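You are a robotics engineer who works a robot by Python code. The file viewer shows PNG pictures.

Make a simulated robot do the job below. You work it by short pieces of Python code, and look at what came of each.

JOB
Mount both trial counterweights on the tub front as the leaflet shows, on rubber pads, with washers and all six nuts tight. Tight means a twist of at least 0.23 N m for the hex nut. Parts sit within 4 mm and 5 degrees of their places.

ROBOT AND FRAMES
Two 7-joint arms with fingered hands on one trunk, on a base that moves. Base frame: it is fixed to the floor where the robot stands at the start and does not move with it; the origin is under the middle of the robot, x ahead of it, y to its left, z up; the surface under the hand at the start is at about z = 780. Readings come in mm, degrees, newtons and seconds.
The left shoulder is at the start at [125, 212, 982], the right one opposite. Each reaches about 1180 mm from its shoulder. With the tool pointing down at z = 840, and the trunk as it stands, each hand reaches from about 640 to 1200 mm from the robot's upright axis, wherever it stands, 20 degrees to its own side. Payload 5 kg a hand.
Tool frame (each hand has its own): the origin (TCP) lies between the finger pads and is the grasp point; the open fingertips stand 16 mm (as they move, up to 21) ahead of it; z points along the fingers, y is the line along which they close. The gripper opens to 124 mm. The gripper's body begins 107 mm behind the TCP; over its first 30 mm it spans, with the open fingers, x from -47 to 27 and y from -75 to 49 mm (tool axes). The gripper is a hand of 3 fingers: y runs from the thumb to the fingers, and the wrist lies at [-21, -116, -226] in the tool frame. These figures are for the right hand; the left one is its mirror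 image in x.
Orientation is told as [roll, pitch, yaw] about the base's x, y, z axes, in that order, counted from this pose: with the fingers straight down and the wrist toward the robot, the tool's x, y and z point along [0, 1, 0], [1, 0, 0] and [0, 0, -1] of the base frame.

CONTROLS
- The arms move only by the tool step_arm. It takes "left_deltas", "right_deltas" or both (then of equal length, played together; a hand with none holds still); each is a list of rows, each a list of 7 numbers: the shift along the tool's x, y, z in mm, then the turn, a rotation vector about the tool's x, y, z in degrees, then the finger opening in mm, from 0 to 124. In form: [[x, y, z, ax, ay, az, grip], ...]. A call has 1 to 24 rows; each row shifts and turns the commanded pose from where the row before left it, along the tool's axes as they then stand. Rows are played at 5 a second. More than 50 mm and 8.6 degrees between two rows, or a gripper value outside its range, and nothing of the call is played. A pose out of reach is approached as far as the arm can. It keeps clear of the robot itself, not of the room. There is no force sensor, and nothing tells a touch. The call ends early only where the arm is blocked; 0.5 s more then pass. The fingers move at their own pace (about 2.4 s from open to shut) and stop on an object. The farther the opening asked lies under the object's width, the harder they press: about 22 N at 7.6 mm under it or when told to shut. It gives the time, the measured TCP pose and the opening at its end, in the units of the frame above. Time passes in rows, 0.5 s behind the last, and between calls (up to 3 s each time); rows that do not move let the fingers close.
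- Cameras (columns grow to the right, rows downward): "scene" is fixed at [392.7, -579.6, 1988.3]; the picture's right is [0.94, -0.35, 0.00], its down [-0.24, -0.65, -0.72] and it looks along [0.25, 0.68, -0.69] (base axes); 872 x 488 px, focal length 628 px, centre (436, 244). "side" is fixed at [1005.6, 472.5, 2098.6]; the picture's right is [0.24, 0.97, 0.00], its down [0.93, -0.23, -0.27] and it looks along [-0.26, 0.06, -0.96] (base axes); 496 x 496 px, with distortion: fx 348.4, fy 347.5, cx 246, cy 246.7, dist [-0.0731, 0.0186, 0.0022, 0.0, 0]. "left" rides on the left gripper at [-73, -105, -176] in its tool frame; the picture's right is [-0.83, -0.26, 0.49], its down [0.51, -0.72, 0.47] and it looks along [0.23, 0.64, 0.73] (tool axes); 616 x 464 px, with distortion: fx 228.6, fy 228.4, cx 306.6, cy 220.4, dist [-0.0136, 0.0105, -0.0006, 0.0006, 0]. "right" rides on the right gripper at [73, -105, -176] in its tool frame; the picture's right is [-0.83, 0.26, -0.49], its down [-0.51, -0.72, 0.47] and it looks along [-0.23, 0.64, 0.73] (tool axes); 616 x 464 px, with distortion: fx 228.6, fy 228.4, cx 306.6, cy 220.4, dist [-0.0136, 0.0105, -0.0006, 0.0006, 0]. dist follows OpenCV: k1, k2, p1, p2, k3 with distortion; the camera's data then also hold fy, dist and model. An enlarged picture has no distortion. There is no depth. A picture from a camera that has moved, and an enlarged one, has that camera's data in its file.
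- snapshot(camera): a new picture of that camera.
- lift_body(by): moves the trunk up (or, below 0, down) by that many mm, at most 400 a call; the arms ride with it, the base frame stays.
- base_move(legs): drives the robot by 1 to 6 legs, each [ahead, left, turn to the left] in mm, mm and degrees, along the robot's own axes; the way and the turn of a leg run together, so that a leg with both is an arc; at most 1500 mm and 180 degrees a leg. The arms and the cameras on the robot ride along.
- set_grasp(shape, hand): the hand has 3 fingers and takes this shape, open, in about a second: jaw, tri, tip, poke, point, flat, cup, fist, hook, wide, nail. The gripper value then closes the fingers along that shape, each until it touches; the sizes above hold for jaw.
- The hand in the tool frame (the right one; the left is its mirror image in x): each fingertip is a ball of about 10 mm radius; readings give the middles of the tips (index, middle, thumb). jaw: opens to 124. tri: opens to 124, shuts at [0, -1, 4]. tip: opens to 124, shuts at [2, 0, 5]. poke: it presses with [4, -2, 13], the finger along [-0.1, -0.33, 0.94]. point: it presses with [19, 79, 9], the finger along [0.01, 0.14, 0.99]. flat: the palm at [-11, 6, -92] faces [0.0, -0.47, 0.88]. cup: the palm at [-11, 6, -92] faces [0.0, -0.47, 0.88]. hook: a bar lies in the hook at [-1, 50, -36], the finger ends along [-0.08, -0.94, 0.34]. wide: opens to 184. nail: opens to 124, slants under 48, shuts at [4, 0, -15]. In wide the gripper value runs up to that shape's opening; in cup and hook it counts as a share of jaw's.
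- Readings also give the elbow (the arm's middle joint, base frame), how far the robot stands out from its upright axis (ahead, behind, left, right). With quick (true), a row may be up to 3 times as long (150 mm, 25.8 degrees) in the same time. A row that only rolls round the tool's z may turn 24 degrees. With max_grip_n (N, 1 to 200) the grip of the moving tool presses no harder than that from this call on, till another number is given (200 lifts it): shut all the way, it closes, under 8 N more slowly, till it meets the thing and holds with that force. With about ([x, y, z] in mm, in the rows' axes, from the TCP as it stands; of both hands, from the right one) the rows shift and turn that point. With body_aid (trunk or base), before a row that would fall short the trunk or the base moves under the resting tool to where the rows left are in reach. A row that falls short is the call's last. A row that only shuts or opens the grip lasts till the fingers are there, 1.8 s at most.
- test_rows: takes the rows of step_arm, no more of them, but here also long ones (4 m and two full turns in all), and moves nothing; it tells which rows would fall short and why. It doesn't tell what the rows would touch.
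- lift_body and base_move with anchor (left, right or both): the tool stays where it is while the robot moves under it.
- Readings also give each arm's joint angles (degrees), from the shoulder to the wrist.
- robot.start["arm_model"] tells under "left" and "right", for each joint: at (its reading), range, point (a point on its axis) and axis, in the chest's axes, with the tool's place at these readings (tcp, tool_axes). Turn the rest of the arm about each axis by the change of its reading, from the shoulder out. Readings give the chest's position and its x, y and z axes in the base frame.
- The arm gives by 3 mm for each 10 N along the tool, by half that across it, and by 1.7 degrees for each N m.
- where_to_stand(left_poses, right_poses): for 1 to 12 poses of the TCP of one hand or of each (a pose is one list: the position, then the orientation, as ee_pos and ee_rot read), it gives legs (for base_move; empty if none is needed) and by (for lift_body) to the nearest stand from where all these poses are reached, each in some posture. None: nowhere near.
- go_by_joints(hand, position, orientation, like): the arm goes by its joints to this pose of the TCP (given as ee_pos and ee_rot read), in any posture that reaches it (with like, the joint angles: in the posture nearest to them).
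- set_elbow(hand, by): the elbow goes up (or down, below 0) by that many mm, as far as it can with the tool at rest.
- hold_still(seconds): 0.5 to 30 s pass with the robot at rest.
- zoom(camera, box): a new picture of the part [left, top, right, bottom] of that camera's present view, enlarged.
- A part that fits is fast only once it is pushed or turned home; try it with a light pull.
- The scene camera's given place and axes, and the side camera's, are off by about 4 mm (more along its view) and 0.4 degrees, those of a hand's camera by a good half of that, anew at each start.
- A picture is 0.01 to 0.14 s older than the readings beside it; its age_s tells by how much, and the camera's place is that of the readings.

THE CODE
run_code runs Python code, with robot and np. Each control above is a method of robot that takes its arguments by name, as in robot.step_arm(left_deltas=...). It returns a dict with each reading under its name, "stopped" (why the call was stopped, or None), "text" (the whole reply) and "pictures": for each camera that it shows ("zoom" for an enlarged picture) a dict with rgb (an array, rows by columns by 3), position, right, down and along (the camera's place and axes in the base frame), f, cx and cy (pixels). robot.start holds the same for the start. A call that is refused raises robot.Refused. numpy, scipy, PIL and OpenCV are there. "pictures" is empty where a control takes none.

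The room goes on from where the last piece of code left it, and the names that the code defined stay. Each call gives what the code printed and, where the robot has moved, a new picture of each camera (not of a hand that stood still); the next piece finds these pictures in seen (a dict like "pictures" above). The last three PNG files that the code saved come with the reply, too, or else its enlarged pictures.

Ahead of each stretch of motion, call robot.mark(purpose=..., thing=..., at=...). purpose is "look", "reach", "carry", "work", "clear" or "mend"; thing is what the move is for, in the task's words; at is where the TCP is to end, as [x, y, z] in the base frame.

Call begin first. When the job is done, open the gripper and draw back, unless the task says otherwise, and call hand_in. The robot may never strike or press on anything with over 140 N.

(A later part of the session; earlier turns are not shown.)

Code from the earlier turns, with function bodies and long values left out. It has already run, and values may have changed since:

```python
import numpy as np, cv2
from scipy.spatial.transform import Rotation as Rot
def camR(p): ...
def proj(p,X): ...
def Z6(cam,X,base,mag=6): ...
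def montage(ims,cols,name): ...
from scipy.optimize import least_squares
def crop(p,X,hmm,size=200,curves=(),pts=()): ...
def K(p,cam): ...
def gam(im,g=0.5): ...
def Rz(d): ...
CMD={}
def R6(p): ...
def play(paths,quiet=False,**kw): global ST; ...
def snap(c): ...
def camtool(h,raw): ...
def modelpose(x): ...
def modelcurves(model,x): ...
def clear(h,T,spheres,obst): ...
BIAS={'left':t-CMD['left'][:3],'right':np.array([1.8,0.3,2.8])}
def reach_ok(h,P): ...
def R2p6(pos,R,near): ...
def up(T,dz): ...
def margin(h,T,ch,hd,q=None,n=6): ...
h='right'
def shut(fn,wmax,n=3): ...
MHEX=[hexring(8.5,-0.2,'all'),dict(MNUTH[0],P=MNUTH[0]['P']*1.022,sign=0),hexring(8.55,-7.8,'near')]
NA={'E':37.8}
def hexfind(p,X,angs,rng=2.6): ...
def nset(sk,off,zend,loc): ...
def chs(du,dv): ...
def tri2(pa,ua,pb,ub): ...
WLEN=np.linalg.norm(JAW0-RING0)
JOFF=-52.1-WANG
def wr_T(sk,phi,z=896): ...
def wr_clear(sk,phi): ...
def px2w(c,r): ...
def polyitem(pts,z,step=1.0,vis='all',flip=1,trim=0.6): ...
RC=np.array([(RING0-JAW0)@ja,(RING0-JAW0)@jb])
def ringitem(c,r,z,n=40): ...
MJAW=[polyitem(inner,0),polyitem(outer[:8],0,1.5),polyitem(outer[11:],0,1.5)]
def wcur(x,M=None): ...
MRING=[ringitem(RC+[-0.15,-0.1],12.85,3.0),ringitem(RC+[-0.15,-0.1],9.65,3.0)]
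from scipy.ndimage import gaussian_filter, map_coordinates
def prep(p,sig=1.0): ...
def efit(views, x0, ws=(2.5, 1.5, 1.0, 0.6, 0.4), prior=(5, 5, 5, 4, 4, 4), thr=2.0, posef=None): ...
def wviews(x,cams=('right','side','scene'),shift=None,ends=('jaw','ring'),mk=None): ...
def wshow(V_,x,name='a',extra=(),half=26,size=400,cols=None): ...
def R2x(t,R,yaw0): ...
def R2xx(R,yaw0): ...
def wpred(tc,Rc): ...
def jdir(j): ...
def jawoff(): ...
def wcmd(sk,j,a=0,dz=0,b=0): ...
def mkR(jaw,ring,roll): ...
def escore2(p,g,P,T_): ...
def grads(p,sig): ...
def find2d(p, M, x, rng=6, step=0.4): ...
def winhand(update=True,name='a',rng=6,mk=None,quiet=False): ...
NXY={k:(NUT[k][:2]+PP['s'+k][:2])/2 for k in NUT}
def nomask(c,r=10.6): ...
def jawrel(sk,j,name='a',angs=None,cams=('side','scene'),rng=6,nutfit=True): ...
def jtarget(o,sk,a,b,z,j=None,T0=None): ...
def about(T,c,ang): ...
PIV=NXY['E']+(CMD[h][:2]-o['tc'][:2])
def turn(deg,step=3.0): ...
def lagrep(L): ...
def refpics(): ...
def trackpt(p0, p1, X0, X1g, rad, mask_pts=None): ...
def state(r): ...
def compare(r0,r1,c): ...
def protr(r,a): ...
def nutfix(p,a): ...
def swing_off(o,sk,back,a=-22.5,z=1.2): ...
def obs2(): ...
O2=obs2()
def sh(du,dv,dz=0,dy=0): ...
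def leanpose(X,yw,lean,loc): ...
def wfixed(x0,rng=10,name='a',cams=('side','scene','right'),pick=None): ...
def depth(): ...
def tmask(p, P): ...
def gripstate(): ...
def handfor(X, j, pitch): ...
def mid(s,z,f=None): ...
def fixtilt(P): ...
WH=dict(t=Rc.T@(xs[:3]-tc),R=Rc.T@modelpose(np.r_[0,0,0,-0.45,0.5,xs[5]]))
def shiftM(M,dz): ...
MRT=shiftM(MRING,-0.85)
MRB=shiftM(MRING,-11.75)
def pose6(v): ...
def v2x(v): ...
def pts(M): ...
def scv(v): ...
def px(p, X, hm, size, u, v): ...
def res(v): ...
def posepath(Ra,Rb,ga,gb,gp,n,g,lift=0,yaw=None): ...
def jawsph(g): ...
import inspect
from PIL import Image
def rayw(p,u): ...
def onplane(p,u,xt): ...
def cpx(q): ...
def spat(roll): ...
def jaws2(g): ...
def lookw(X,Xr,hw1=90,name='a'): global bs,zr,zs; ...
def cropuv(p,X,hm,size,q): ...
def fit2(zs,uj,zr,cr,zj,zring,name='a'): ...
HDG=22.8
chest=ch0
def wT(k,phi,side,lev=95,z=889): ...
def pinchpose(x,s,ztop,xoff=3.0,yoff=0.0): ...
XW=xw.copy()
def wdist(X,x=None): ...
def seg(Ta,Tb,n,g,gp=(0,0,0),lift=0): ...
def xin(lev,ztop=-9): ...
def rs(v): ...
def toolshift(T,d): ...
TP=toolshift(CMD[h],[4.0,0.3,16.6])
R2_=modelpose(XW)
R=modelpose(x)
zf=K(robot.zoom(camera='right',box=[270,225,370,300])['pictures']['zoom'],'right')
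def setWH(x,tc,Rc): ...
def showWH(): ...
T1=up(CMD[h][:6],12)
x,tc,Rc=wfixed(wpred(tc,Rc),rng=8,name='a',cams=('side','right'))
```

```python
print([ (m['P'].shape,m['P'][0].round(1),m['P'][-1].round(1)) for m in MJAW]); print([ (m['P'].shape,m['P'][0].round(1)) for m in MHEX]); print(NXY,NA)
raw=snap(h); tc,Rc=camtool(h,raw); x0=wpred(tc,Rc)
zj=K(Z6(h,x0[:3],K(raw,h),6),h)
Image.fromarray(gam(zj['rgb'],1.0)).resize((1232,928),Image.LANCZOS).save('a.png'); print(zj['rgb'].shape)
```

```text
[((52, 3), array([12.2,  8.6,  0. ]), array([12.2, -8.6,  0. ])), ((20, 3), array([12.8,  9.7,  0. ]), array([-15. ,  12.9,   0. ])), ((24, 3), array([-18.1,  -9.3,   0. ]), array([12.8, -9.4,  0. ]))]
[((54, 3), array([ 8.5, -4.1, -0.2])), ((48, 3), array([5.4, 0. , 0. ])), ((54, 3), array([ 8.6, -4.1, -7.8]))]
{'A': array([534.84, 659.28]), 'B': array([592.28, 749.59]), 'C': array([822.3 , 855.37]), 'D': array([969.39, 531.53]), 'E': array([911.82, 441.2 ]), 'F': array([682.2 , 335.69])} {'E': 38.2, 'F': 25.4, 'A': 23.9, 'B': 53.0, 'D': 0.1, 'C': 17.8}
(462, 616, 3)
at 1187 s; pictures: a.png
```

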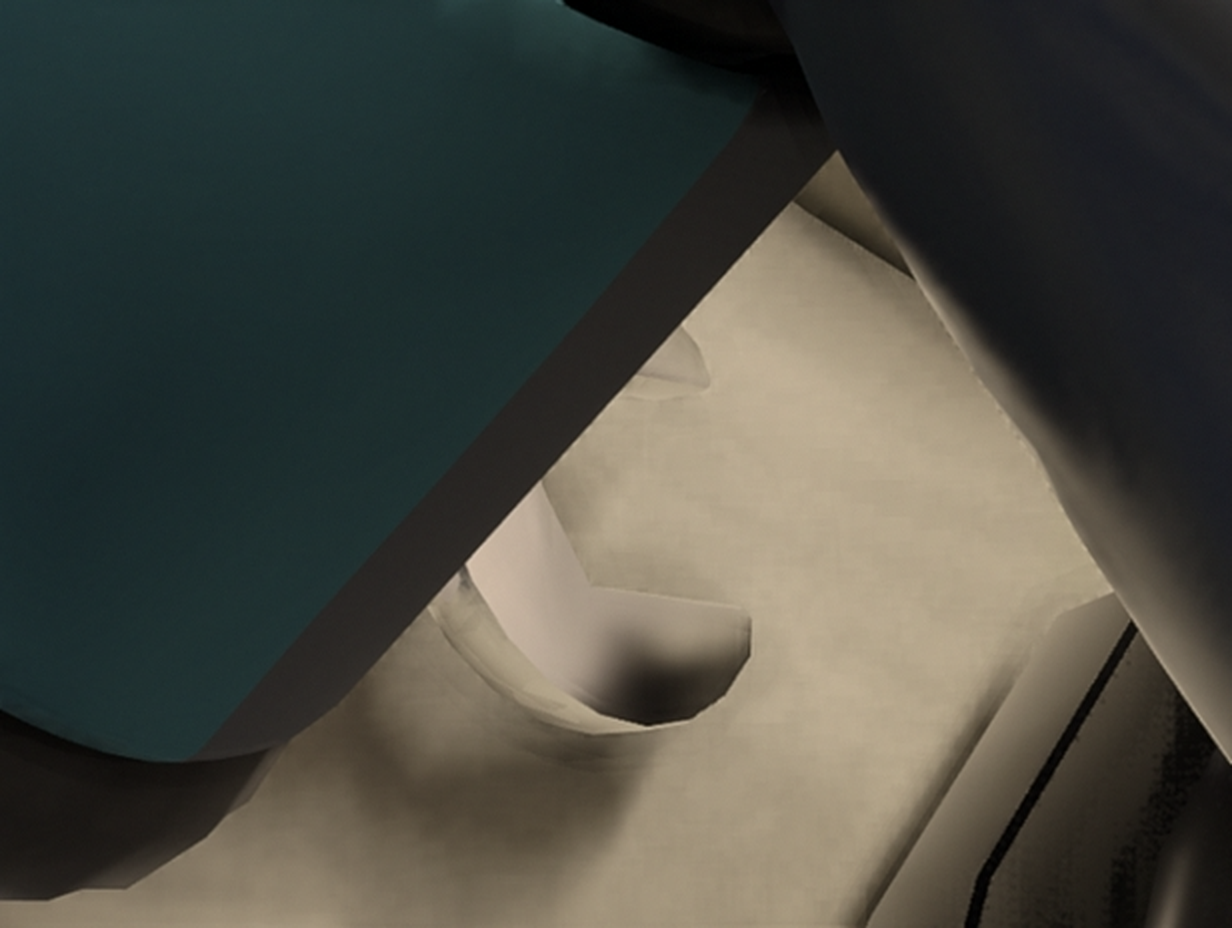

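```python
def pin(p,u):
    v=rayw(p,u)@camR(p).T; return np.array([306.6+228.6*v[0]/v[2],220.4+228.4*v[1]/v[2]])
MA_,MB_=pin(zj,np.array([836,152])/2),pin(zj,np.array([430,605])/2); d_=(MB_-MA_)/np.linalg.norm(MB_-MA_); MN_=np.array([d_[1],-d_[0]]); print(MA_,MB_,MN_)
def tmask(p,P):
    if p.get('cam')!=h: return np.ones(len(P),bool)
    v=(P-p['position'])@camR(p).T; u=306.6+228.6*v[:,0]/v[:,2]; w=220.4+228.4*v[:,1]/v[:,2]
    return (u<290)|((u-MA_[0])*MN_[0]+(w-MA_[1])*MN_[1]>1.0)
LEV=105.5
print(len(MRT),len(MRB),[ (m['P'][:,2].mean().round(2),np.linalg.norm(m['P'][:,:2]-RC,axis=1).mean().round(2),len(m['P'])) for m in MRT+MRB])
def ringonly(x0,name=None):
    raw=snap(h); X=x0[:3]+modelpose(x0)@np.r_[RC,3]; p=K(Z6(h,X,K(raw,h),5),h); tc,Rc=camtool(h,raw); g=prep(p,1.0)
    D,s=find2d(p,MRING,x0,5,0.3); R0_=modelpose(x0); e=R0_@np.r_[RC/WLEN,0]; n=R0_[:,2]; sd=np.cross(n,e)
    v=np.r_[X+D,0,0,12.85,9.65]; t=np.linspace(0,2*np.pi,90,endpoint=False); X0=X+D
    def fr(v): return Rot.from_rotvec(np.radians(v[3])*e+np.radians(v[4])*sd).as_matrix()@np.c_[e,sd,n]
    for w in (1.0,0.6,0.4):
        F=fr(v); N=np.c_[np.cos(t),np.sin(t),0*t]@F.T; obs=[]
        for i in (5,6):
            s_=np.linspace(-w,w,41); Q=v[:3]+N[:,None]*(v[i]+s_)[None,:,None]; u=proj(p,Q.reshape(-1,3)); val=map_coordinates(g,[u[:,1]-0.5,u[:,0]-0.5],order=3).reshape(len(t),-1)
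            gr=np.abs(np.gradient(val,axis=1)); k=gr.argmax(1); ok=(k>0)&(k<40)&(gr.max(1)>0.25*np.median(gr.max(1))); obs.append((u.reshape(len(t),41,2)[np.arange(len(t)),k][ok],i))
        rays=[(np.array([rayw(p,a) for a in u]),i) for u,i in obs]
        def rs(v):
            nn=fr(v)[:,2]; out=[]
            for d,i in rays:
                Xp=p['position']+d*(((v[:3]-p['position'])@nn)/(d@nn))[:,None]; out.append((np.linalg.norm(Xp-v[:3],axis=1)-v[i])/0.1)
            return np.concatenate(out+[[(v[5]+v[6]-22.5)/0.01,v[4]/0.3]])
        v=least_squares(rs,v,loss='cauchy').x
    F=fr(v); c=Rc.T@(v[:3]-tc); print('ring in tool',c.round(2),'roll %.2f'%np.degrees(np.arcsin((Rc.T@F[:,2])[1])),'pitch corr %.2f'%v[4],'radii',v[5:].round(2),'rms %.2f'%(0.1*np.median(np.abs(rs(v)))))
    if name: Image.fromarray(crop(p,v[:3],20,700,[v[:3]+r*np.c_[np.cos(t),np.sin(t),0*t]@F.T for r in v[5:]])[0]).save(name+'.png')
    return c,Rc.T@F
ringonly(x0,'b')
x,V_,tc,Rc=winhand(update=False,mk=tmask,rng=3)
```

```text
[418.05 283.42] [383.76 321.64] [0.74 0.67]
2 2 [(np.float64(2.15), np.float64(12.85), 40), (np.float64(2.15), np.float64(9.65), 40), (np.float64(-8.75), np.float64(12.85), 40), (np.float64(-8.75), np.float64(9.65), 40)]
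ring in tool [ 87.53  -3.79 -10.24] roll -3.55 pitch corr -0.74 radii [12.95  9.55] rms 0.02
in hand: jaw [-101.24   -0.55  -11.91] ring [ 87.39  -3.93 -10.68] turn [1.2  0.53 0.03] fit 0.87 [np.float64(0.46), np.float64(1.0)]
at 1187 s; pictures: b.png, a.png
```

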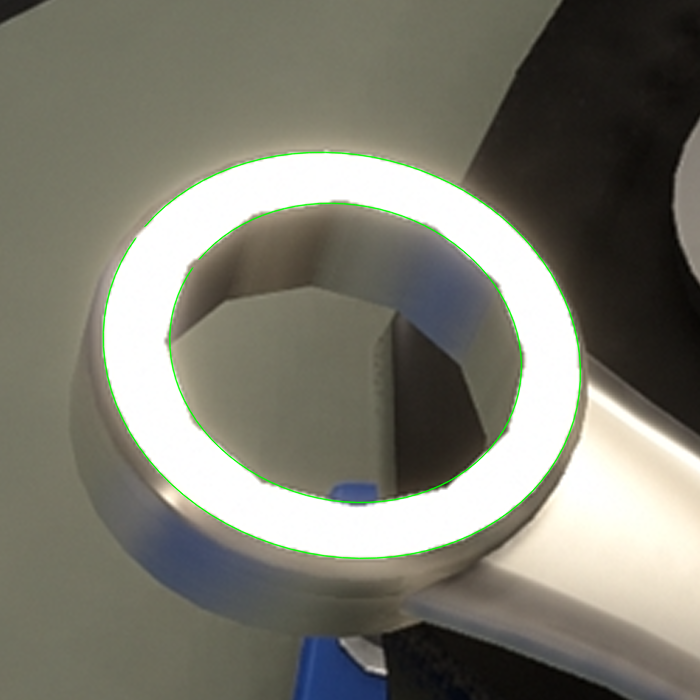

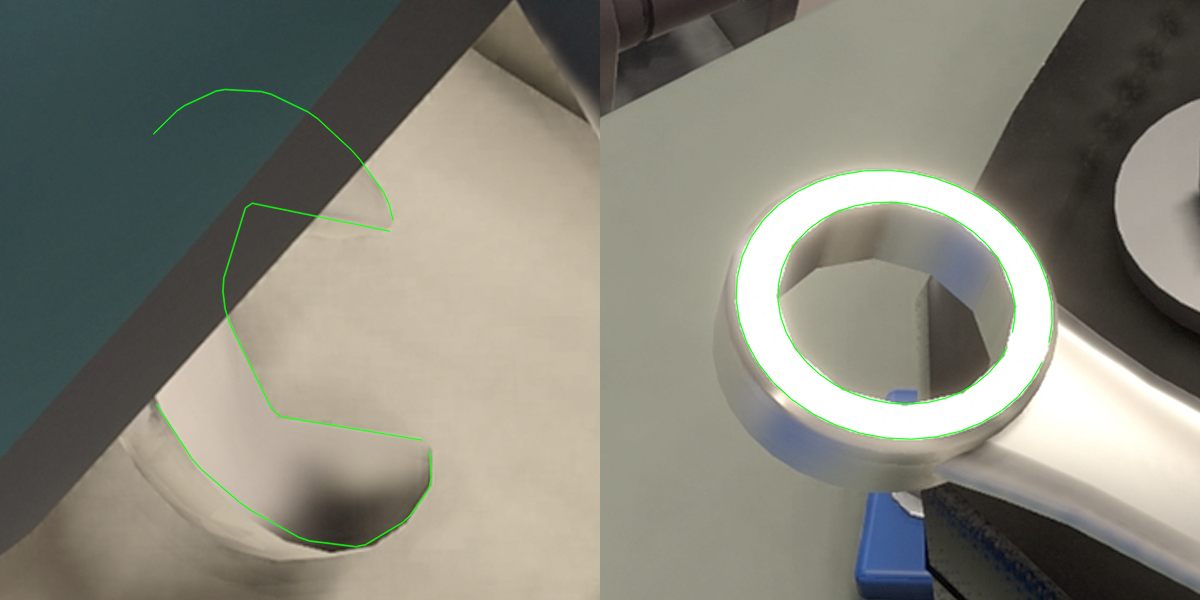

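```python
setWH(x,tc,Rc); showWH()
def hand4(Xj,j,pitch=0.7):
    a=j-JOFF; side=np.r_[-np.sin(np.radians(a)),np.cos(np.radians(a)),0]
    Rw=Rot.from_rotvec(np.radians(pitch)*side).as_matrix()@Rz(j); R=Rw@WH['R'].T
    T=R2p6(np.array(Xj,float)-R@WH['t'],R,a+90); T[:3]-=BIAS[h]; return T
def wpts(T):
    R=R6(T[:6]); t=T[:3]+BIAS[h]+R@WH['t']; Rw=R@WH['R']; e=RC/WLEN; n=np.array([-e[1],e[0]])
    L=[np.r_[e*s+n*l,-6.2] for s in np.arange(25,176,8) for l in(-7,7)]+[np.r_[RC+13.5*np.array([np.cos(a),np.sin(a)]),-8.75] for a in np.arange(0,6.28,0.6)]
    return np.array(L)@Rw.T+t
NAILS2=[(6,12.8,-14.4,10.3),(3.1,-18.6,-16.1,10.5),(5,32,-24,11),(5,52,-48,13),(5,52,-80,14),(5,50,-100,16),(10,-38,-20,12),(0,-55,-40,14),(-5,-55,-65,19),(-10,-45,-90,26),(-14,15,-45,12),(-15,40,-50,14),(-18,52,-75,14)]
def wclear(T,skip=()):
    ob={k:f for k,f in O2.items() if k not in skip}
    a=clear(h,np.r_[T[:3]+BIAS[h],T[3:6]],NAILS2,O2); b=min((round(float(f(X)),1),k) for X in wpts(T) for k,f in ob.items())
    return (float(a[0]),a[1]),b
def hover(k,j,a=-25,z=3.0): return hand4(np.r_[NXY[k],899.3+z]+a*jdir(j),j)
JD=NA['D']+30
T1=hover('D',JD); Te=hover('D',JD,-1.5,-0.2)
Tm=hand4([832,432,928],62.4,3)
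Pa=seg(CMD[h],Tm,6,0,gp=(4,-2,-9)); Pb=seg(Pa[-1],up(T1,14),9,0,gp=WH['t']); Pc=seg(Pb[-1],T1,3,0)
P=np.vstack([Pa,Pb[1:],Pc[1:]])
for q in P[::2]: print(q.round(1),wclear(q),(q[:3]+R6(q[:6])@WH['t']).round(0))
S_=np.array([np.r_[about(Te,NXY['D'],-d),0] for d in range(0,141,20)])
for q in S_: print(q.round(1),wclear(q),margin(h,q[:6],chest,HDG)[0])
reach_ok(h,np.vstack([P[::2],S_]))
```

```text
lever 105.8 top at pinch y -2.30 z -9.14 | droop(jaw down) -1.3 swivel 1.0 roll -3.9
[761.1 352.  884.6 -13.9  12.4 138.1   0. ] ((14.6, 'near'), (9.4, 'near')) [828. 426. 864.]
[761.8 353.4 895.7 -11.5   8.8 137.9   0. ] ((21.8, 'near'), (18.3, 'near')) [830. 428. 882.]
[762.9 355.4 911.9  -8.1   3.6 137.5   0. ] ((34.9, 'near'), (32.0, 'near')) [832. 430. 909.]
[763.6 356.8 923.1  -5.8  -0.  137.3   0. ] ((44.6, 'near'), (38.1, 'nutF')) [833. 432. 928.]
[776.  377.9 920.5  -5.5   0.2 132.    0. ] ((57.3, 'near'), (27.3, 'nutF')) [852. 446. 926.]
[797.3 412.8 916.3  -5.2   0.5 123.5   0. ] ((59.7, 'collar'), (30.3, 'far')) [882. 469. 922.]
[822.3 451.6 911.8  -4.7   0.7 114.3   0. ] ((43.1, 'far'), (26.7, 'far')) [915. 494. 919.]
[843.7 483.1 908.3  -4.4   0.8 107.    0. ] ((28.8, 'far'), (23.8, 'far')) [941. 513. 917.]
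[850.3 492.4 903.2  -4.2   0.9 104.9   0. ] ((23.8, 'far'), (19.0, 'far')) [948. 519. 912.]
[850.3 492.4 893.3  -4.2   0.9 104.9   0. ] ((14.1, 'far'), (9.0, 'far')) [948. 519. 902.]
[870.6 504.1 890.1  -4.2   0.9 104.9   0. ] ((10.1, 'far'), (5.8, 'far')) 48
[867.2 539.6 890.1  -3.7   2.3  84.9   0. ] ((19.6, 'collar'), (5.8, 'far')) 55
[876.1 574.1 890.1  -2.7   3.4  64.9   0. ] ((19.5, 'collar'), (5.8, 'far')) 58
[896.3 603.4 890.1  -1.4   4.1  44.9   0. ] ((16.0, 'far'), (5.8, 'far')) 56
[925.3 624.1 890.1   0.1   4.3  24.9   0. ] ((6.6, 'far'), (5.8, 'far')) 51
[959.6 633.6 890.1   1.6   4.    4.9   0. ] ((6.6, 'far'), (5.1, 'far')) 44
[995.1 630.8 890.1   2.9   3.2 -15.1   0. ] ((10.1, 'far'), (5.8, 'far')) 32
[1027.5  616.   890.1    3.8    2.1  -35.1    0. ] ((15.5, 'far'), (5.8, 'far')) 13
at 1187 s; pictures: scene, side
```

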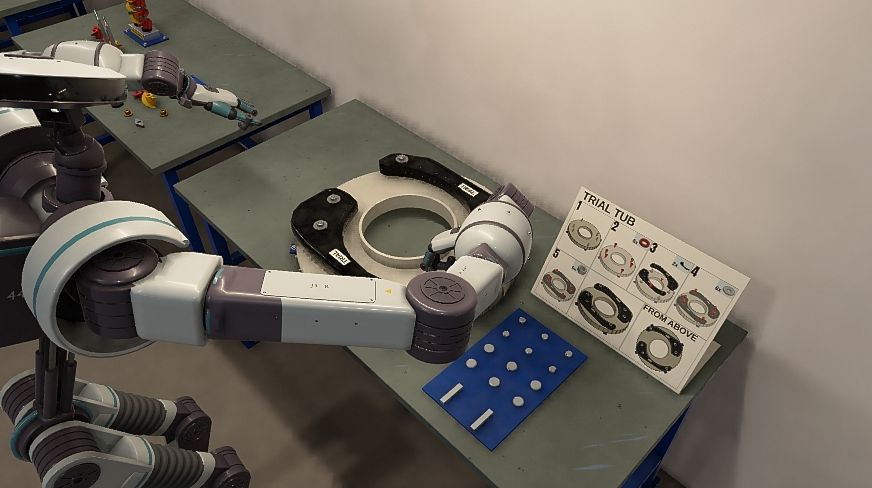

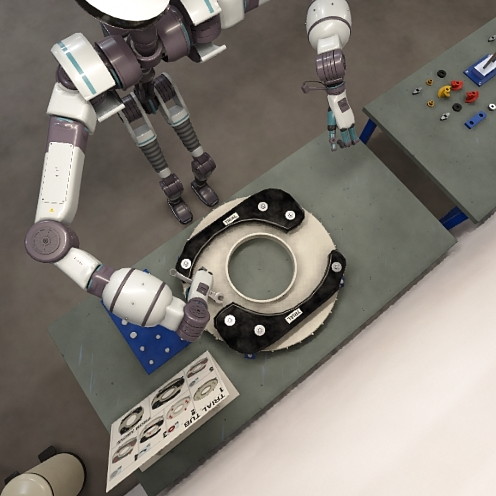

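```python
def smooth(P,it=2):
    P=P.copy()
    for _ in range(it): P[1:-1,:6]=0.25*P[:-2,:6]+0.5*P[1:-1,:6]+0.25*P[2:,:6]
    return P
robot.mark(purpose='carry',thing='wrench to hex nut',at=[float(v) for v in P[-1,:3].round(0)])
play({h:smooth(P)})
o=jawrel('D',JD,rng=3) if False else None
x,V_,tc,Rc=winhand(update=False,mk=tmask,rng=3,name=None)
Xn=np.r_[NXY['D'],899.3]; ims=[]
for c in ('right','side','scene'):
    q=K(Z6(c,(x[:3]+Xn)/2,K(snap(c),c),6),c); ims.append(gam(crop(q,(x[:3]+Xn)/2,32,600,wcur(x)+modelcurves(MHEX,np.r_[Xn,0,0,NA['D']])[:1])[0],0.8))
montage(ims,3,'a')
```

```text
t 1191.6 right at [848.8  493.1  891.7   -4.45   0.77 105.03] err [-1.45  0.74 -1.57 -0.21 -0.08  0.09] grip 5.7 tips [[6.0, 11.8, -13.2], [-12.7, -3.6, -65.7], [3.1, -18.6, -16.1]] q [102.4, 41.4, -90.9, 74.5, 113.2, -61.2, -58.0] elbow [632.8, 60.9, 1204.5]
in hand: jaw [-101.13   -0.43  -11.59] ring [87.49 -4.14 -9.92] turn [ 0.52 -0.14 -0.09] fit 0.85 [np.float64(0.62), np.float64(0.98)]
at 1192 s; pictures: scene, right, side, a.png
```

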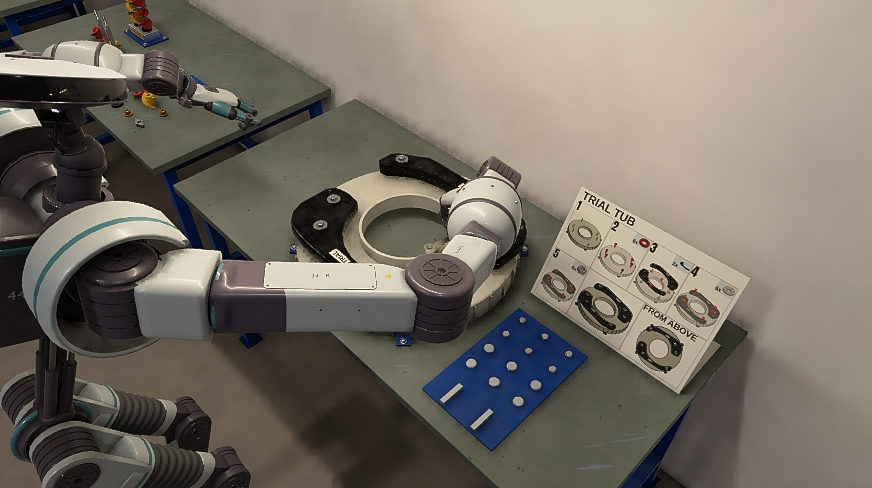

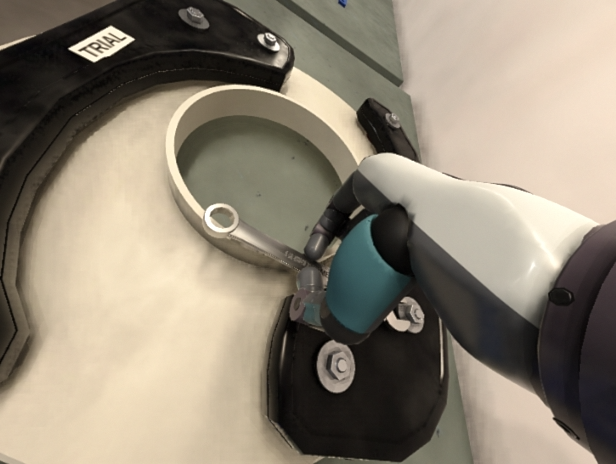

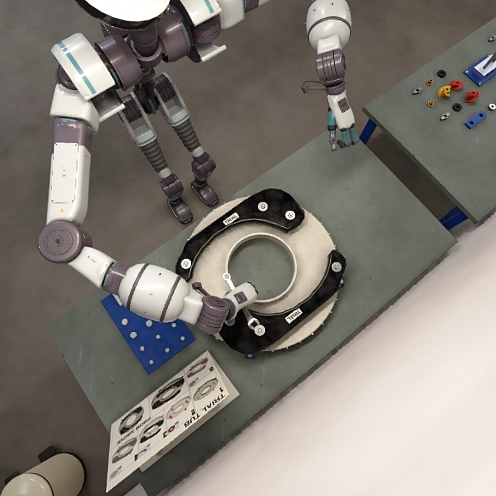

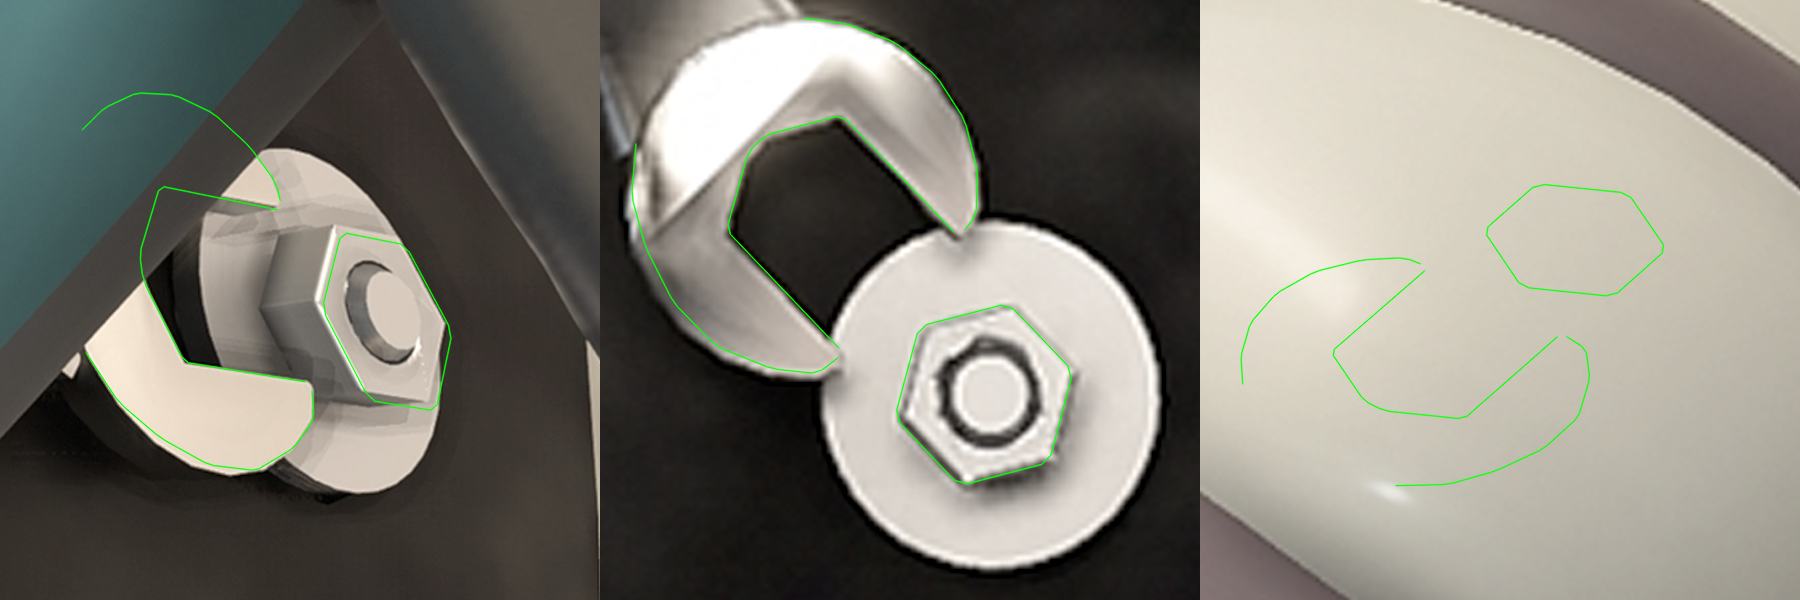

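```python
MSTUD=ringitem([0,0],3.9,1.5)
def rel(k,j,name='a',cams=('side','scene'),rng=3,nut=True):
    x,V_,tc,Rc=winhand(update=True,mk=tmask,rng=rng,name=None); showWH()
    Xn=np.r_[NXY[k],899.3]; cons=[]; ims=[]; an=[]; aj=[]
    for c in (h,)+tuple(cams):
        Xc=(x[:3]+Xn)/2
        q=V_[0][0] if c==h else K(Z6(c,Xc,K(snap(c),c),6),c); q['cam']=c
        if c==h: xs=x; fr=1; s=1
        else:
            D,s=find2d(q,MJAW,x,2.5,0.25); x1=x.copy(); x1[:3]+=D
            xs,fr,_=efit([(q,MJAW,0.25,None)],x1,ws=(1.0,0.7,0.6),prior=(1,1,0.02,0.01,0.01,0.2))
            if not(fr>0.5 and s>0.55): print('  ',c,'no jaw %.2f %.2f'%(s,fr)); continue
        sc,Xh,ah=hexfind(q,Xn.copy(),(j-30)+np.arange(-6,6.1,2),rng=2.4)
        xn,frn,_=efit([(q,MHEX[:1],0.2,tmask)],np.r_[Xh,0,0,ah],ws=(0.6,0.4,0.3) if c==h else (0.8,0.6),prior=(1,1,0.001,0.001,0.001,2))
        v=Xc-q['position']; v/=np.linalg.norm(v)
        # rays to jaw and nut; the nut's top is known to be at 899.3
        vj=xs[:3]-q['position']; vj/=np.linalg.norm(vj)
        cons.append((xs[:3]-xn[:3],vj,0.12 if c==h else 0.2)); an.append((xn[5],1.0 if c==h else 0.4))
        r=xs[:3]-xn[:3]; print('  ',c,'jaw %.2f %.2f nut %.2f %.2f'%(s,fr,sc,frn),'nut off',(xn[:3]-Xn).round(2)[:2],'ang %.1f'%xn[5],'rel a %.2f b %.2f z %.2f'%(r@jdir(j),r@jdir(j+90),r[2]))
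        ims.append(gam(crop(q,Xc,30,600,wcur(xs)+modelcurves(MHEX,xn)[:1])[0],0.8))
    r0=x[:3]-Xn
    so=least_squares(lambda r:np.concatenate([np.cross(r-a,v)/s for a,v,s in cons]+[(r-r0)/1.5]),r0); r=so.x
    jn=sum(a*w for a,w in an)/sum(w for a,w in an)+30; jn=j+((jn-j+30)%60-30)
    o=dict(a=r@jdir(jn),b=r@jdir(jn+90),z=r[2],j=x[5],jn=jn,X=Xn+r,x=x,tc=tc+(r-r0),Rc=Rc,d=r-r0)
    print('%s: along %.2f lateral %.2f top %.2f | jaw dir %.2f nut dir %.2f | tilt'%(k,o['a'],o['b'],o['z'],o['j'],jn),x[3:5].round(1),'res %.1f'%np.abs(so.fun).max(),'d',(r-r0).round(2))
    if name: montage(ims,len(ims),name)
    return o
o=rel('D',JD)
```

```text
in hand: jaw [-101.14   -0.43  -11.59] ring [87.49 -4.14 -9.93] turn [ 0.53 -0.14 -0.1 ] fit 0.85 [np.float64(0.63), np.float64(0.98)]
   lever 105.7 top at pinch y -2.39 z -8.58 | droop(jaw down) -1.4 swivel 1.1 roll -3.3
   right jaw 1.00 1.00 nut 0.83 1.00 nut off [-1.19  0.16] ang 0.5 rel a -25.44 b 0.16 z 0.08
   side jaw 0.93 0.79 nut 0.82 0.65 nut off [-0.48  0.19] ang 0.2 rel a -25.80 b 0.18 z 0.11
   scene no jaw 0.15 0.02
D: along -25.78 lateral 0.26 top 0.40 | jaw dir 30.22 nut dir 30.45 | tilt [-0.8  0.3] res 0.6 d [ 0.91 -0.39  0.32]
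at 1192 s; pictures: a.png
```

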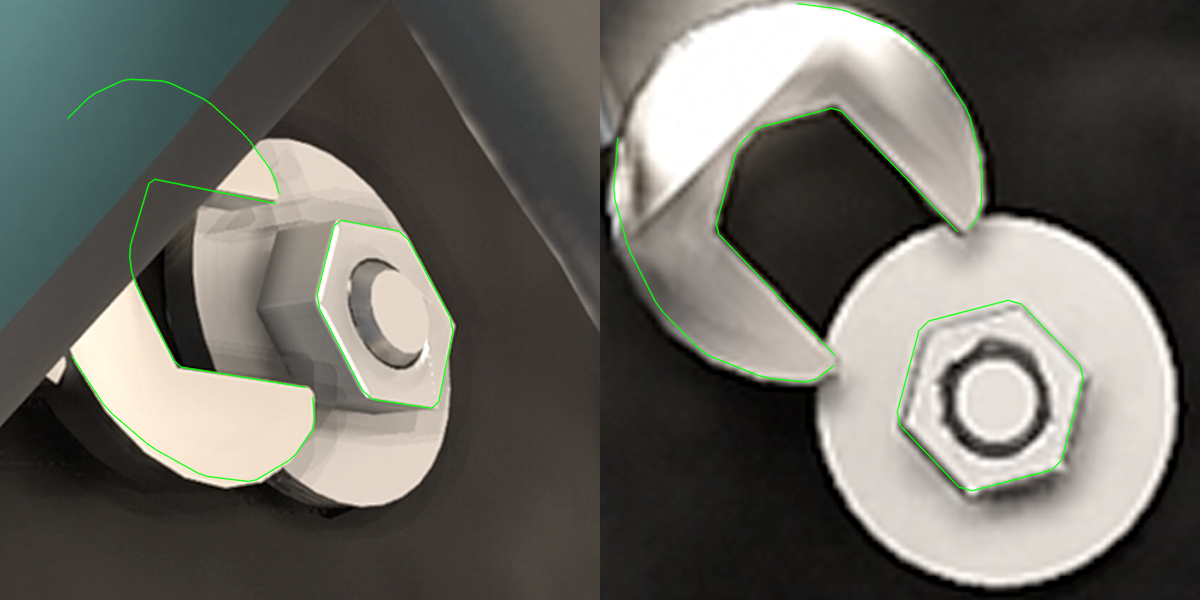

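```python
src=inspect.getsource(rel).replace("        v=Xc-q['position']; v/=np.linalg.norm(v)\n","""        if c!=h:
            xq,frq,_=efit([(q,[MHEX[1],ringitem([0,0],3.9,1.3)],0.2,None)],xn,ws=(0.7,0.5),prior=(1,1,0.001,0.001,0.001,0.001))
            if frq>0.6: xn=np.r_[0.75*xq[:3]+0.25*xn[:3],xn[3:]]
""")
import linecache
def define(src,tag):
    fn='<%s>'%tag; linecache.cache[fn]=(len(src),None,src.splitlines(True),fn); exec(compile(src,fn,'exec'),globals())
define(src,'rel2')
o=rel('D',JD,name=None)
T1=jtarget(o,'D',-19.3,0,0.0)
robot.mark(purpose='work',thing='hex nut',at=[float(v) for v in jtarget(o,'D',-2,0,0)[:3].round(0)])
play({h:seg(CMD[h],T1,3,0)})
o=rel('D',JD)
```

```text
in hand: jaw [-101.13   -0.44  -11.61] ring [87.5  -4.11 -9.87] turn [ 0.   -0.03  0.01] fit 0.85 [np.float64(0.6), np.float64(0.99)]
   lever 105.7 top at pinch y -2.38 z -8.55 | droop(jaw down) -1.4 swivel 1.1 roll -3.3
   right jaw 1.00 1.00 nut 0.84 1.00 nut off [-1.18  0.17] ang 0.7 rel a -25.46 b 0.15 z 0.10
   side jaw 0.93 0.79 nut 0.83 0.61 nut off [0.01 0.46] ang 0.2 rel a -26.37 b 0.19 z 0.13
   scene no jaw 0.15 0.02
D: along -26.31 lateral 0.21 top 0.88 | jaw dir 30.21 nut dir 30.55 | tilt [-0.8  0.3] res 0.5 d [ 0.52 -0.72  0.78]
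t 1192.6 right at [854.7  494.1  892.5   -4.38   0.89 105.03] err [-1.85 -1.07  0.11 -0.14  0.04 -0.25] grip 5.7 tips [[6.0, 11.8, -13.2], [-12.7, -4.0, -64.0], [3.1, -18.6, -16.1]] q [102.8, 40.6, -91.5, 72.8, 114.1, -61.3, -59.0] elbow [634.4, 69.0, 1211.2]
in hand: jaw [-101.06   -0.27  -11.89] ring [87.55 -4.26 -9.53] turn [ 0.08 -0.19 -0.1 ] fit 0.85 [np.float64(0.63), np.float64(1.0)]
   lever 105.6 top at pinch y -2.39 z -8.49 | droop(jaw down) -1.6 swivel 1.2 roll -3.3
   right jaw 1.00 1.00 nut 0.79 1.00 nut off [-2.67 -1.67] ang 0.2 rel a -17.39 b 0.16 z -0.31
   side jaw 0.86 0.78 nut 0.80 0.57 nut off [0.25 0.84] ang -2.8 rel a -19.82 b -0.33 z -0.26
   scene no jaw 0.21 0.04
D: along -19.76 lateral -0.70 top 1.90 | jaw dir 30.40 nut dir 29.30 | tilt [-0.8  0.1] res 1.5 d [ 0.91 -0.02  2.2 ]
at 1193 s; pictures: scene, right, side, a.png
```

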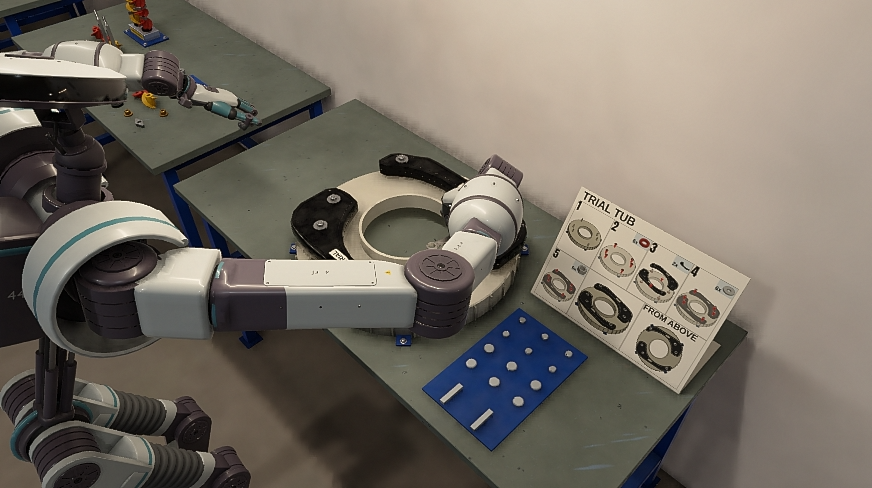

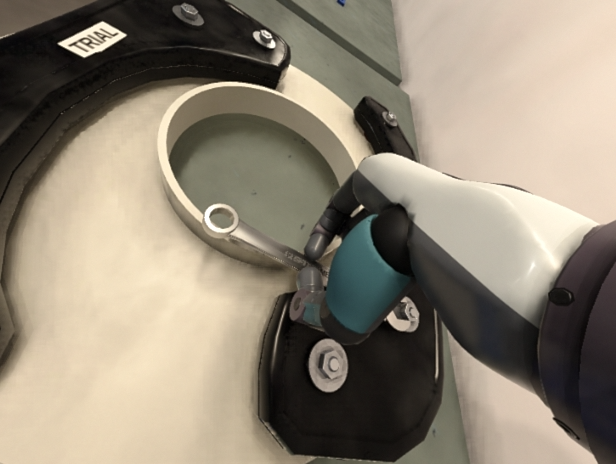

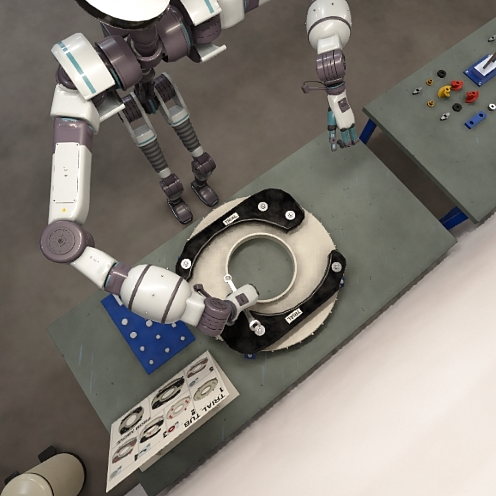

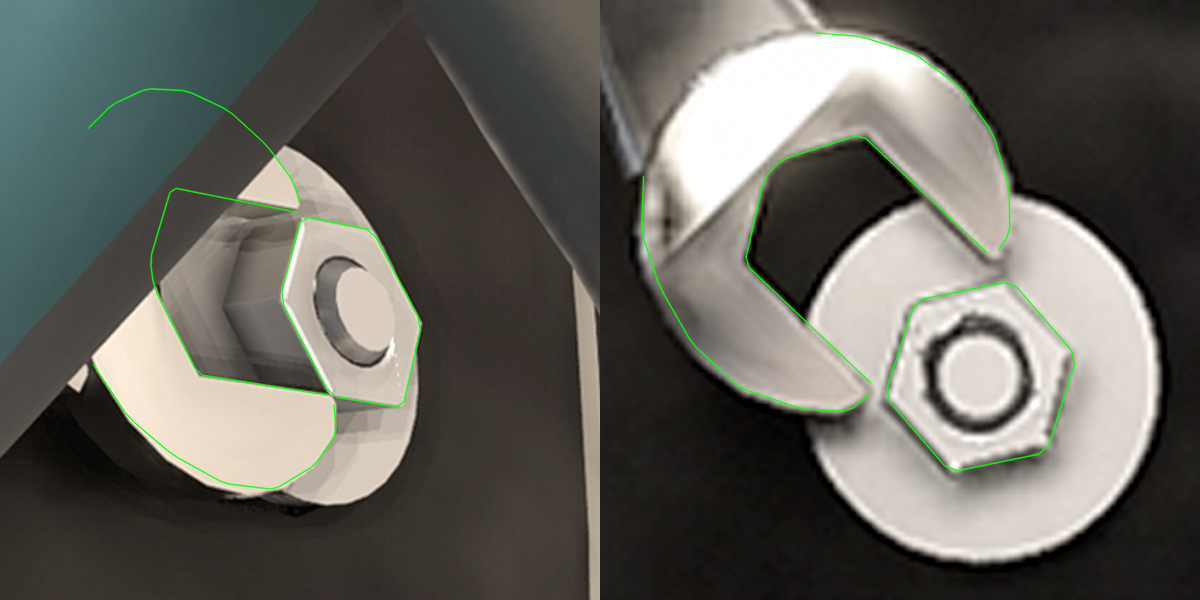

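```python
src=inspect.getsource(rel).replace("an.append((xn[5],1.0 if c==h else 0.4))","an.append((xn[5],1.0 if c==h else 0.02))"); define(src,'rel3')
o=rel('D',JD,name=None)
T1=jtarget(o,'D',-15.0,0,0.6,j=o['j'])
play({h:seg(CMD[h],T1,4,0)})
o=rel('D',JD)
```

```text
in hand: jaw [-101.06   -0.3   -11.92] ring [87.55 -4.24 -9.48] turn [-0.07 -0.02  0.01] fit 0.85 [np.float64(0.61), np.float64(0.99)]
   lever 105.6 top at pinch y -2.39 z -8.48 | droop(jaw down) -1.7 swivel 1.1 roll -3.3
   right jaw 1.00 1.00 nut 0.79 1.00 nut off [-2.65 -1.67] ang 0.4 rel a -17.42 b 0.14 z -0.27
   side jaw 0.86 0.78 nut 0.80 0.59 nut off [0.25 0.85] ang -3.1 rel a -19.83 b -0.34 z -0.23
   scene no jaw 0.22 0.05
D: along -19.77 lateral -0.36 top 1.91 | jaw dir 30.38 nut dir 30.33 | tilt [-0.7  0.1] res 1.5 d [ 0.9  -0.01  2.18]
t 1193.6 right at [861.3  496.3  890.9   -4.36   0.79 105.13] err [ 0.81 -1.58 -0.18 -0.12 -0.07 -0.14] grip 5.6 tips [[6.0, 11.8, -13.2], [-12.7, -4.0, -64.0], [3.1, -18.6, -16.1]] q [102.7, 39.9, -91.2, 71.6, 114.2, -61.7, -59.6] elbow [634.1, 71.6, 1206.9]
in hand: jaw [-100.84    0.3   -11.38] ring [87.75 -4.99 -9.91] turn [ 0.    0.29 -0.41] fit 0.90 [np.float64(0.59), np.float64(1.0)]
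   lever 105.4 top at pinch y -2.53 z -8.48 | droop(jaw down) -1.4 swivel 1.6 roll -3.3
   right jaw 1.00 1.00 nut 0.80 0.96 nut off [-0.51 -0.82] ang -0.3 rel a -13.79 b -0.34 z -0.54
   side jaw 0.82 0.71 nut 0.80 0.46 nut off [0.38 0.97] ang -1.2 rel a -14.81 b -0.44 z -0.46
   scene no jaw 0.21 0.03
D: along -14.76 lateral -0.66 top 0.36 | jaw dir 30.77 nut dir 29.68 | tilt [-0.8  0.3] res 0.6 d [-0.23  0.14  0.91]
at 1194 s; pictures: scene, right, side, a.png
```

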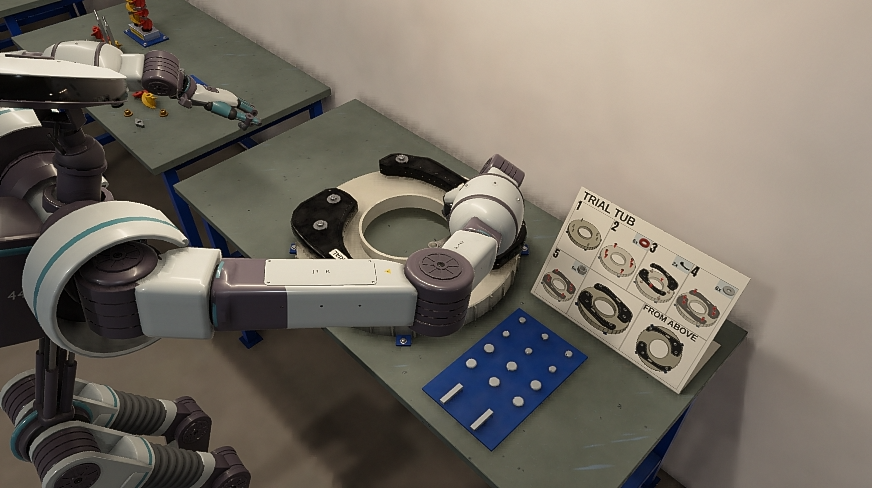

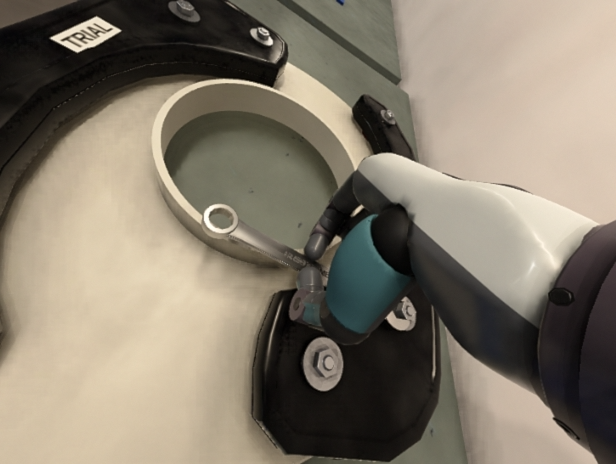

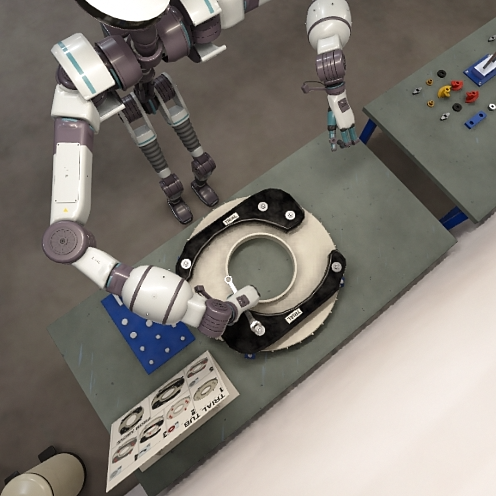

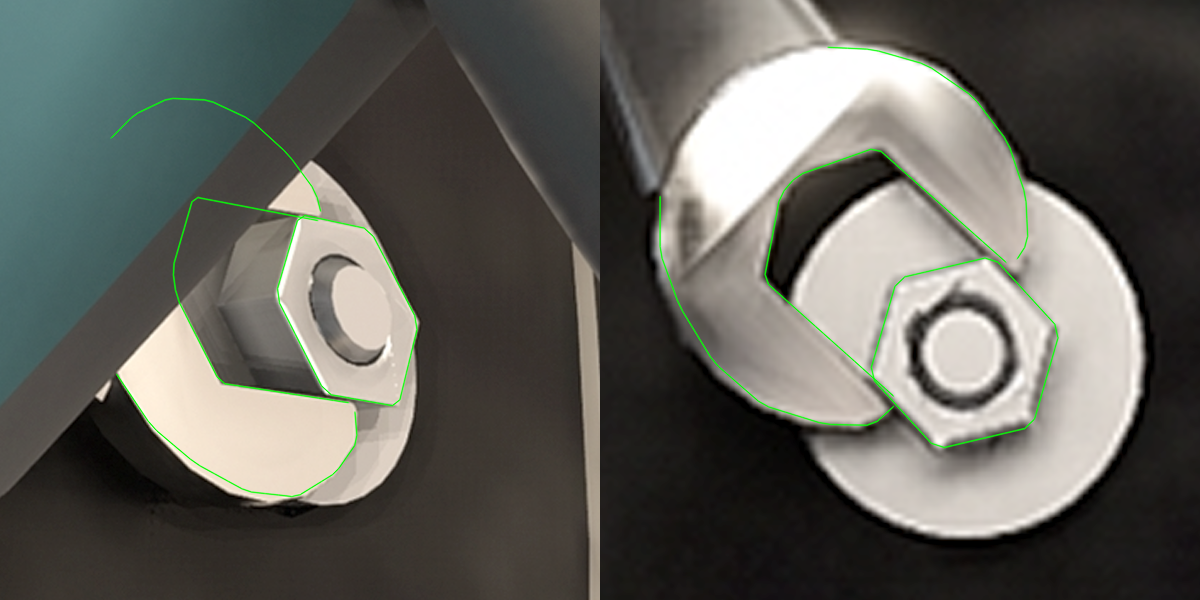

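```python
o['jn']=30.2
T1=jtarget(o,'D',-2.2,0,-0.1,j=30.5)
play({h:seg(CMD[h],T1,5,0)})
o=rel('D',JD)
```

```text
t 1195.1 right at [869.7  505.7  890.6   -4.36   0.79 105.03] err [-1.27  0.58 -0.02 -0.12 -0.06  0.02] grip 5.6 tips [[6.0, 11.8, -13.2], [-12.7, -4.0, -64.0], [3.1, -18.6, -16.1]] q [102.5, 38.3, -90.7, 68.8, 114.4, -62.4, -60.5] elbow [638.8, 82.8, 1205.0]
in hand: jaw [-100.84   -1.15  -11.07] ring [ 87.8   -3.64 -10.07] turn [-0.1   0.14  0.85] fit 0.80 [np.float64(0.61), np.float64(1.0)]
   lever 105.4 top at pinch y -2.42 z -8.44 | droop(jaw down) -1.2 swivel 0.7 roll -3.4
   right jaw 1.00 1.00 nut 0.63 1.00 nut off [-0.33  0.28] ang -0.6 rel a -2.81 b 0.11 z -1.08
   side jaw 0.80 0.58 nut 0.88 0.63 nut off [0.09 0.84] ang 3.1 rel a -2.93 b -0.43 z -1.05
   scene no jaw 0.18 0.03
D: along -2.99 lateral -0.10 top -0.89 | jaw dir 29.82 nut dir 29.50 | tilt [-0.8  0.5] res 1.5 d [ 0.26 -0.52  0.18]
at 1195 s; pictures: scene, right, side, a.png
```

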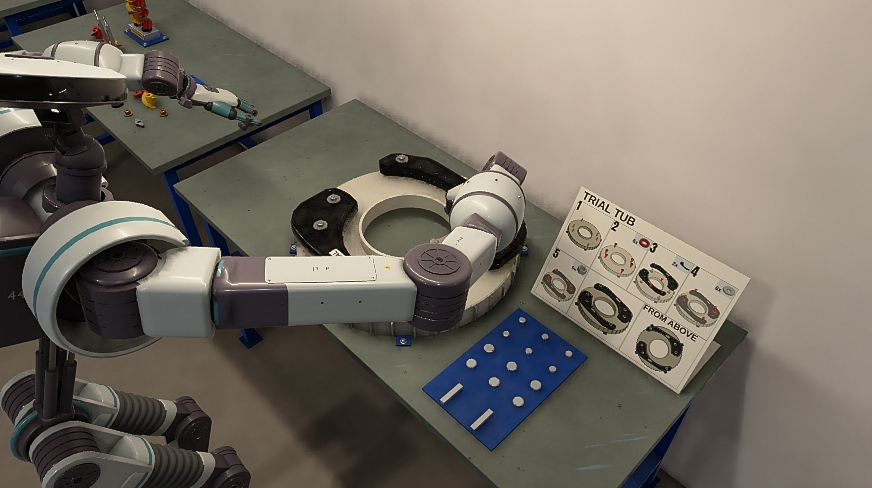

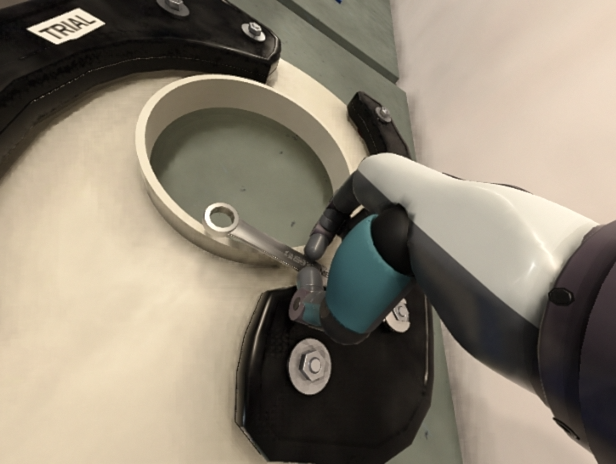

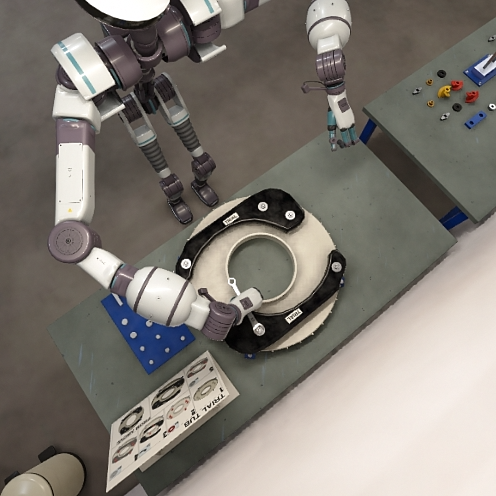

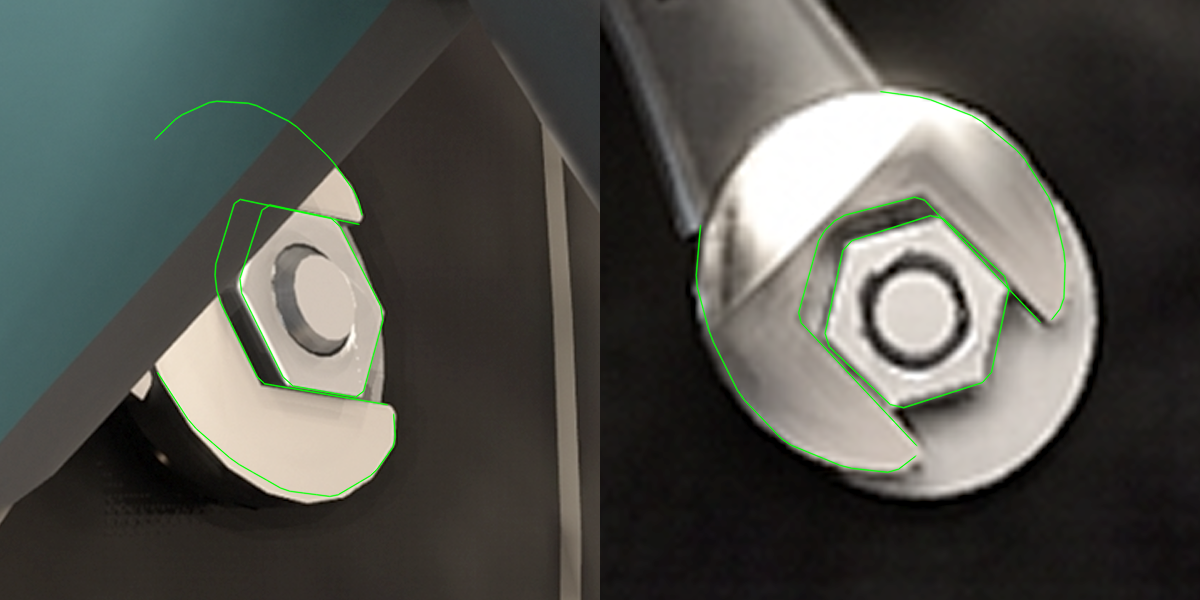

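```python
TL_={}
def setpiv(k,o):
    global PIV
    e=CMD[h][:2]-o['tc'][:2]; PIV=NXY[k]+0.5*e+0.5*np.array([0.1,0.0]); print('pivot offset',(PIV-NXY[k]).round(2))
def turn2(deg,dz=0.0,dr=0.0,step=4.0):
    n=max(2,int(np.ceil(abs(deg)/step))); T0=CMD[h][:6].copy(); u=(PIV-T0[:2])/np.linalg.norm(PIV-T0[:2]); P=[]
    for s in np.linspace(0,1,n+1):
        Q=T0.copy(); Q[:2]+=u*dr*min(1,2*s); Q[2]+=dz*min(1,2*s); P.append(np.r_[about(Q,PIV,-deg*s),0])
    play({h:np.array(P)})
setpiv('D',o); J0=o['jn']
robot.mark(purpose='work',thing='hex nut',at=[float(v) for v in about(CMD[h],PIV,-120)[:3].round(0)])
turn2(40,dz=0.4,dr=0.5)
o=rel('D',J0-38)
```

```text
pivot offset [1.05 0.37]
t 1197.6 right at [875.8  573.6  890.2   -2.48   3.45  65.23] err [-1.68 -1.51 -0.82  0.22  0.08  0.22] grip 4.9 tips [[6.0, 11.8, -13.2], [-12.7, -4.0, -64.0], [3.1, -18.6, -16.1]] q [109.8, 36.7, -103.5, 78.3, 93.3, -40.8, -1.7] elbow [644.0, 101.4, 1245.4]
in hand: jaw [-100.41   -0.33  -11.46] ring [88.18 -5.47 -9.49] turn [ 0.01 -0.29 -0.8 ] fit 0.86 [np.float64(0.6), np.float64(0.94)]
   lever 105.0 top at pinch y -3.06 z -8.30 | droop(jaw down) -1.5 swivel 1.5 roll -3.4
   right jaw 1.00 1.00 nut 0.54 0.97 nut off [-1.39  0.26] ang -36.2 rel a -1.80 b -0.05 z -1.53
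   side jaw 0.81 0.58 nut 0.92 0.50 nut off [0.15 0.7 ] ang -34.8 rel a -2.38 b 0.19 z -1.53
   scene no jaw 0.10 0.14
D: along -2.33 lateral 0.02 top -1.05 | jaw dir -9.16 nut dir -6.22 | tilt [0.1 0.7] res 1.2 d [ 0.86 -0.21  0.48]
at 1198 s; pictures: scene, right, side, a.png
```

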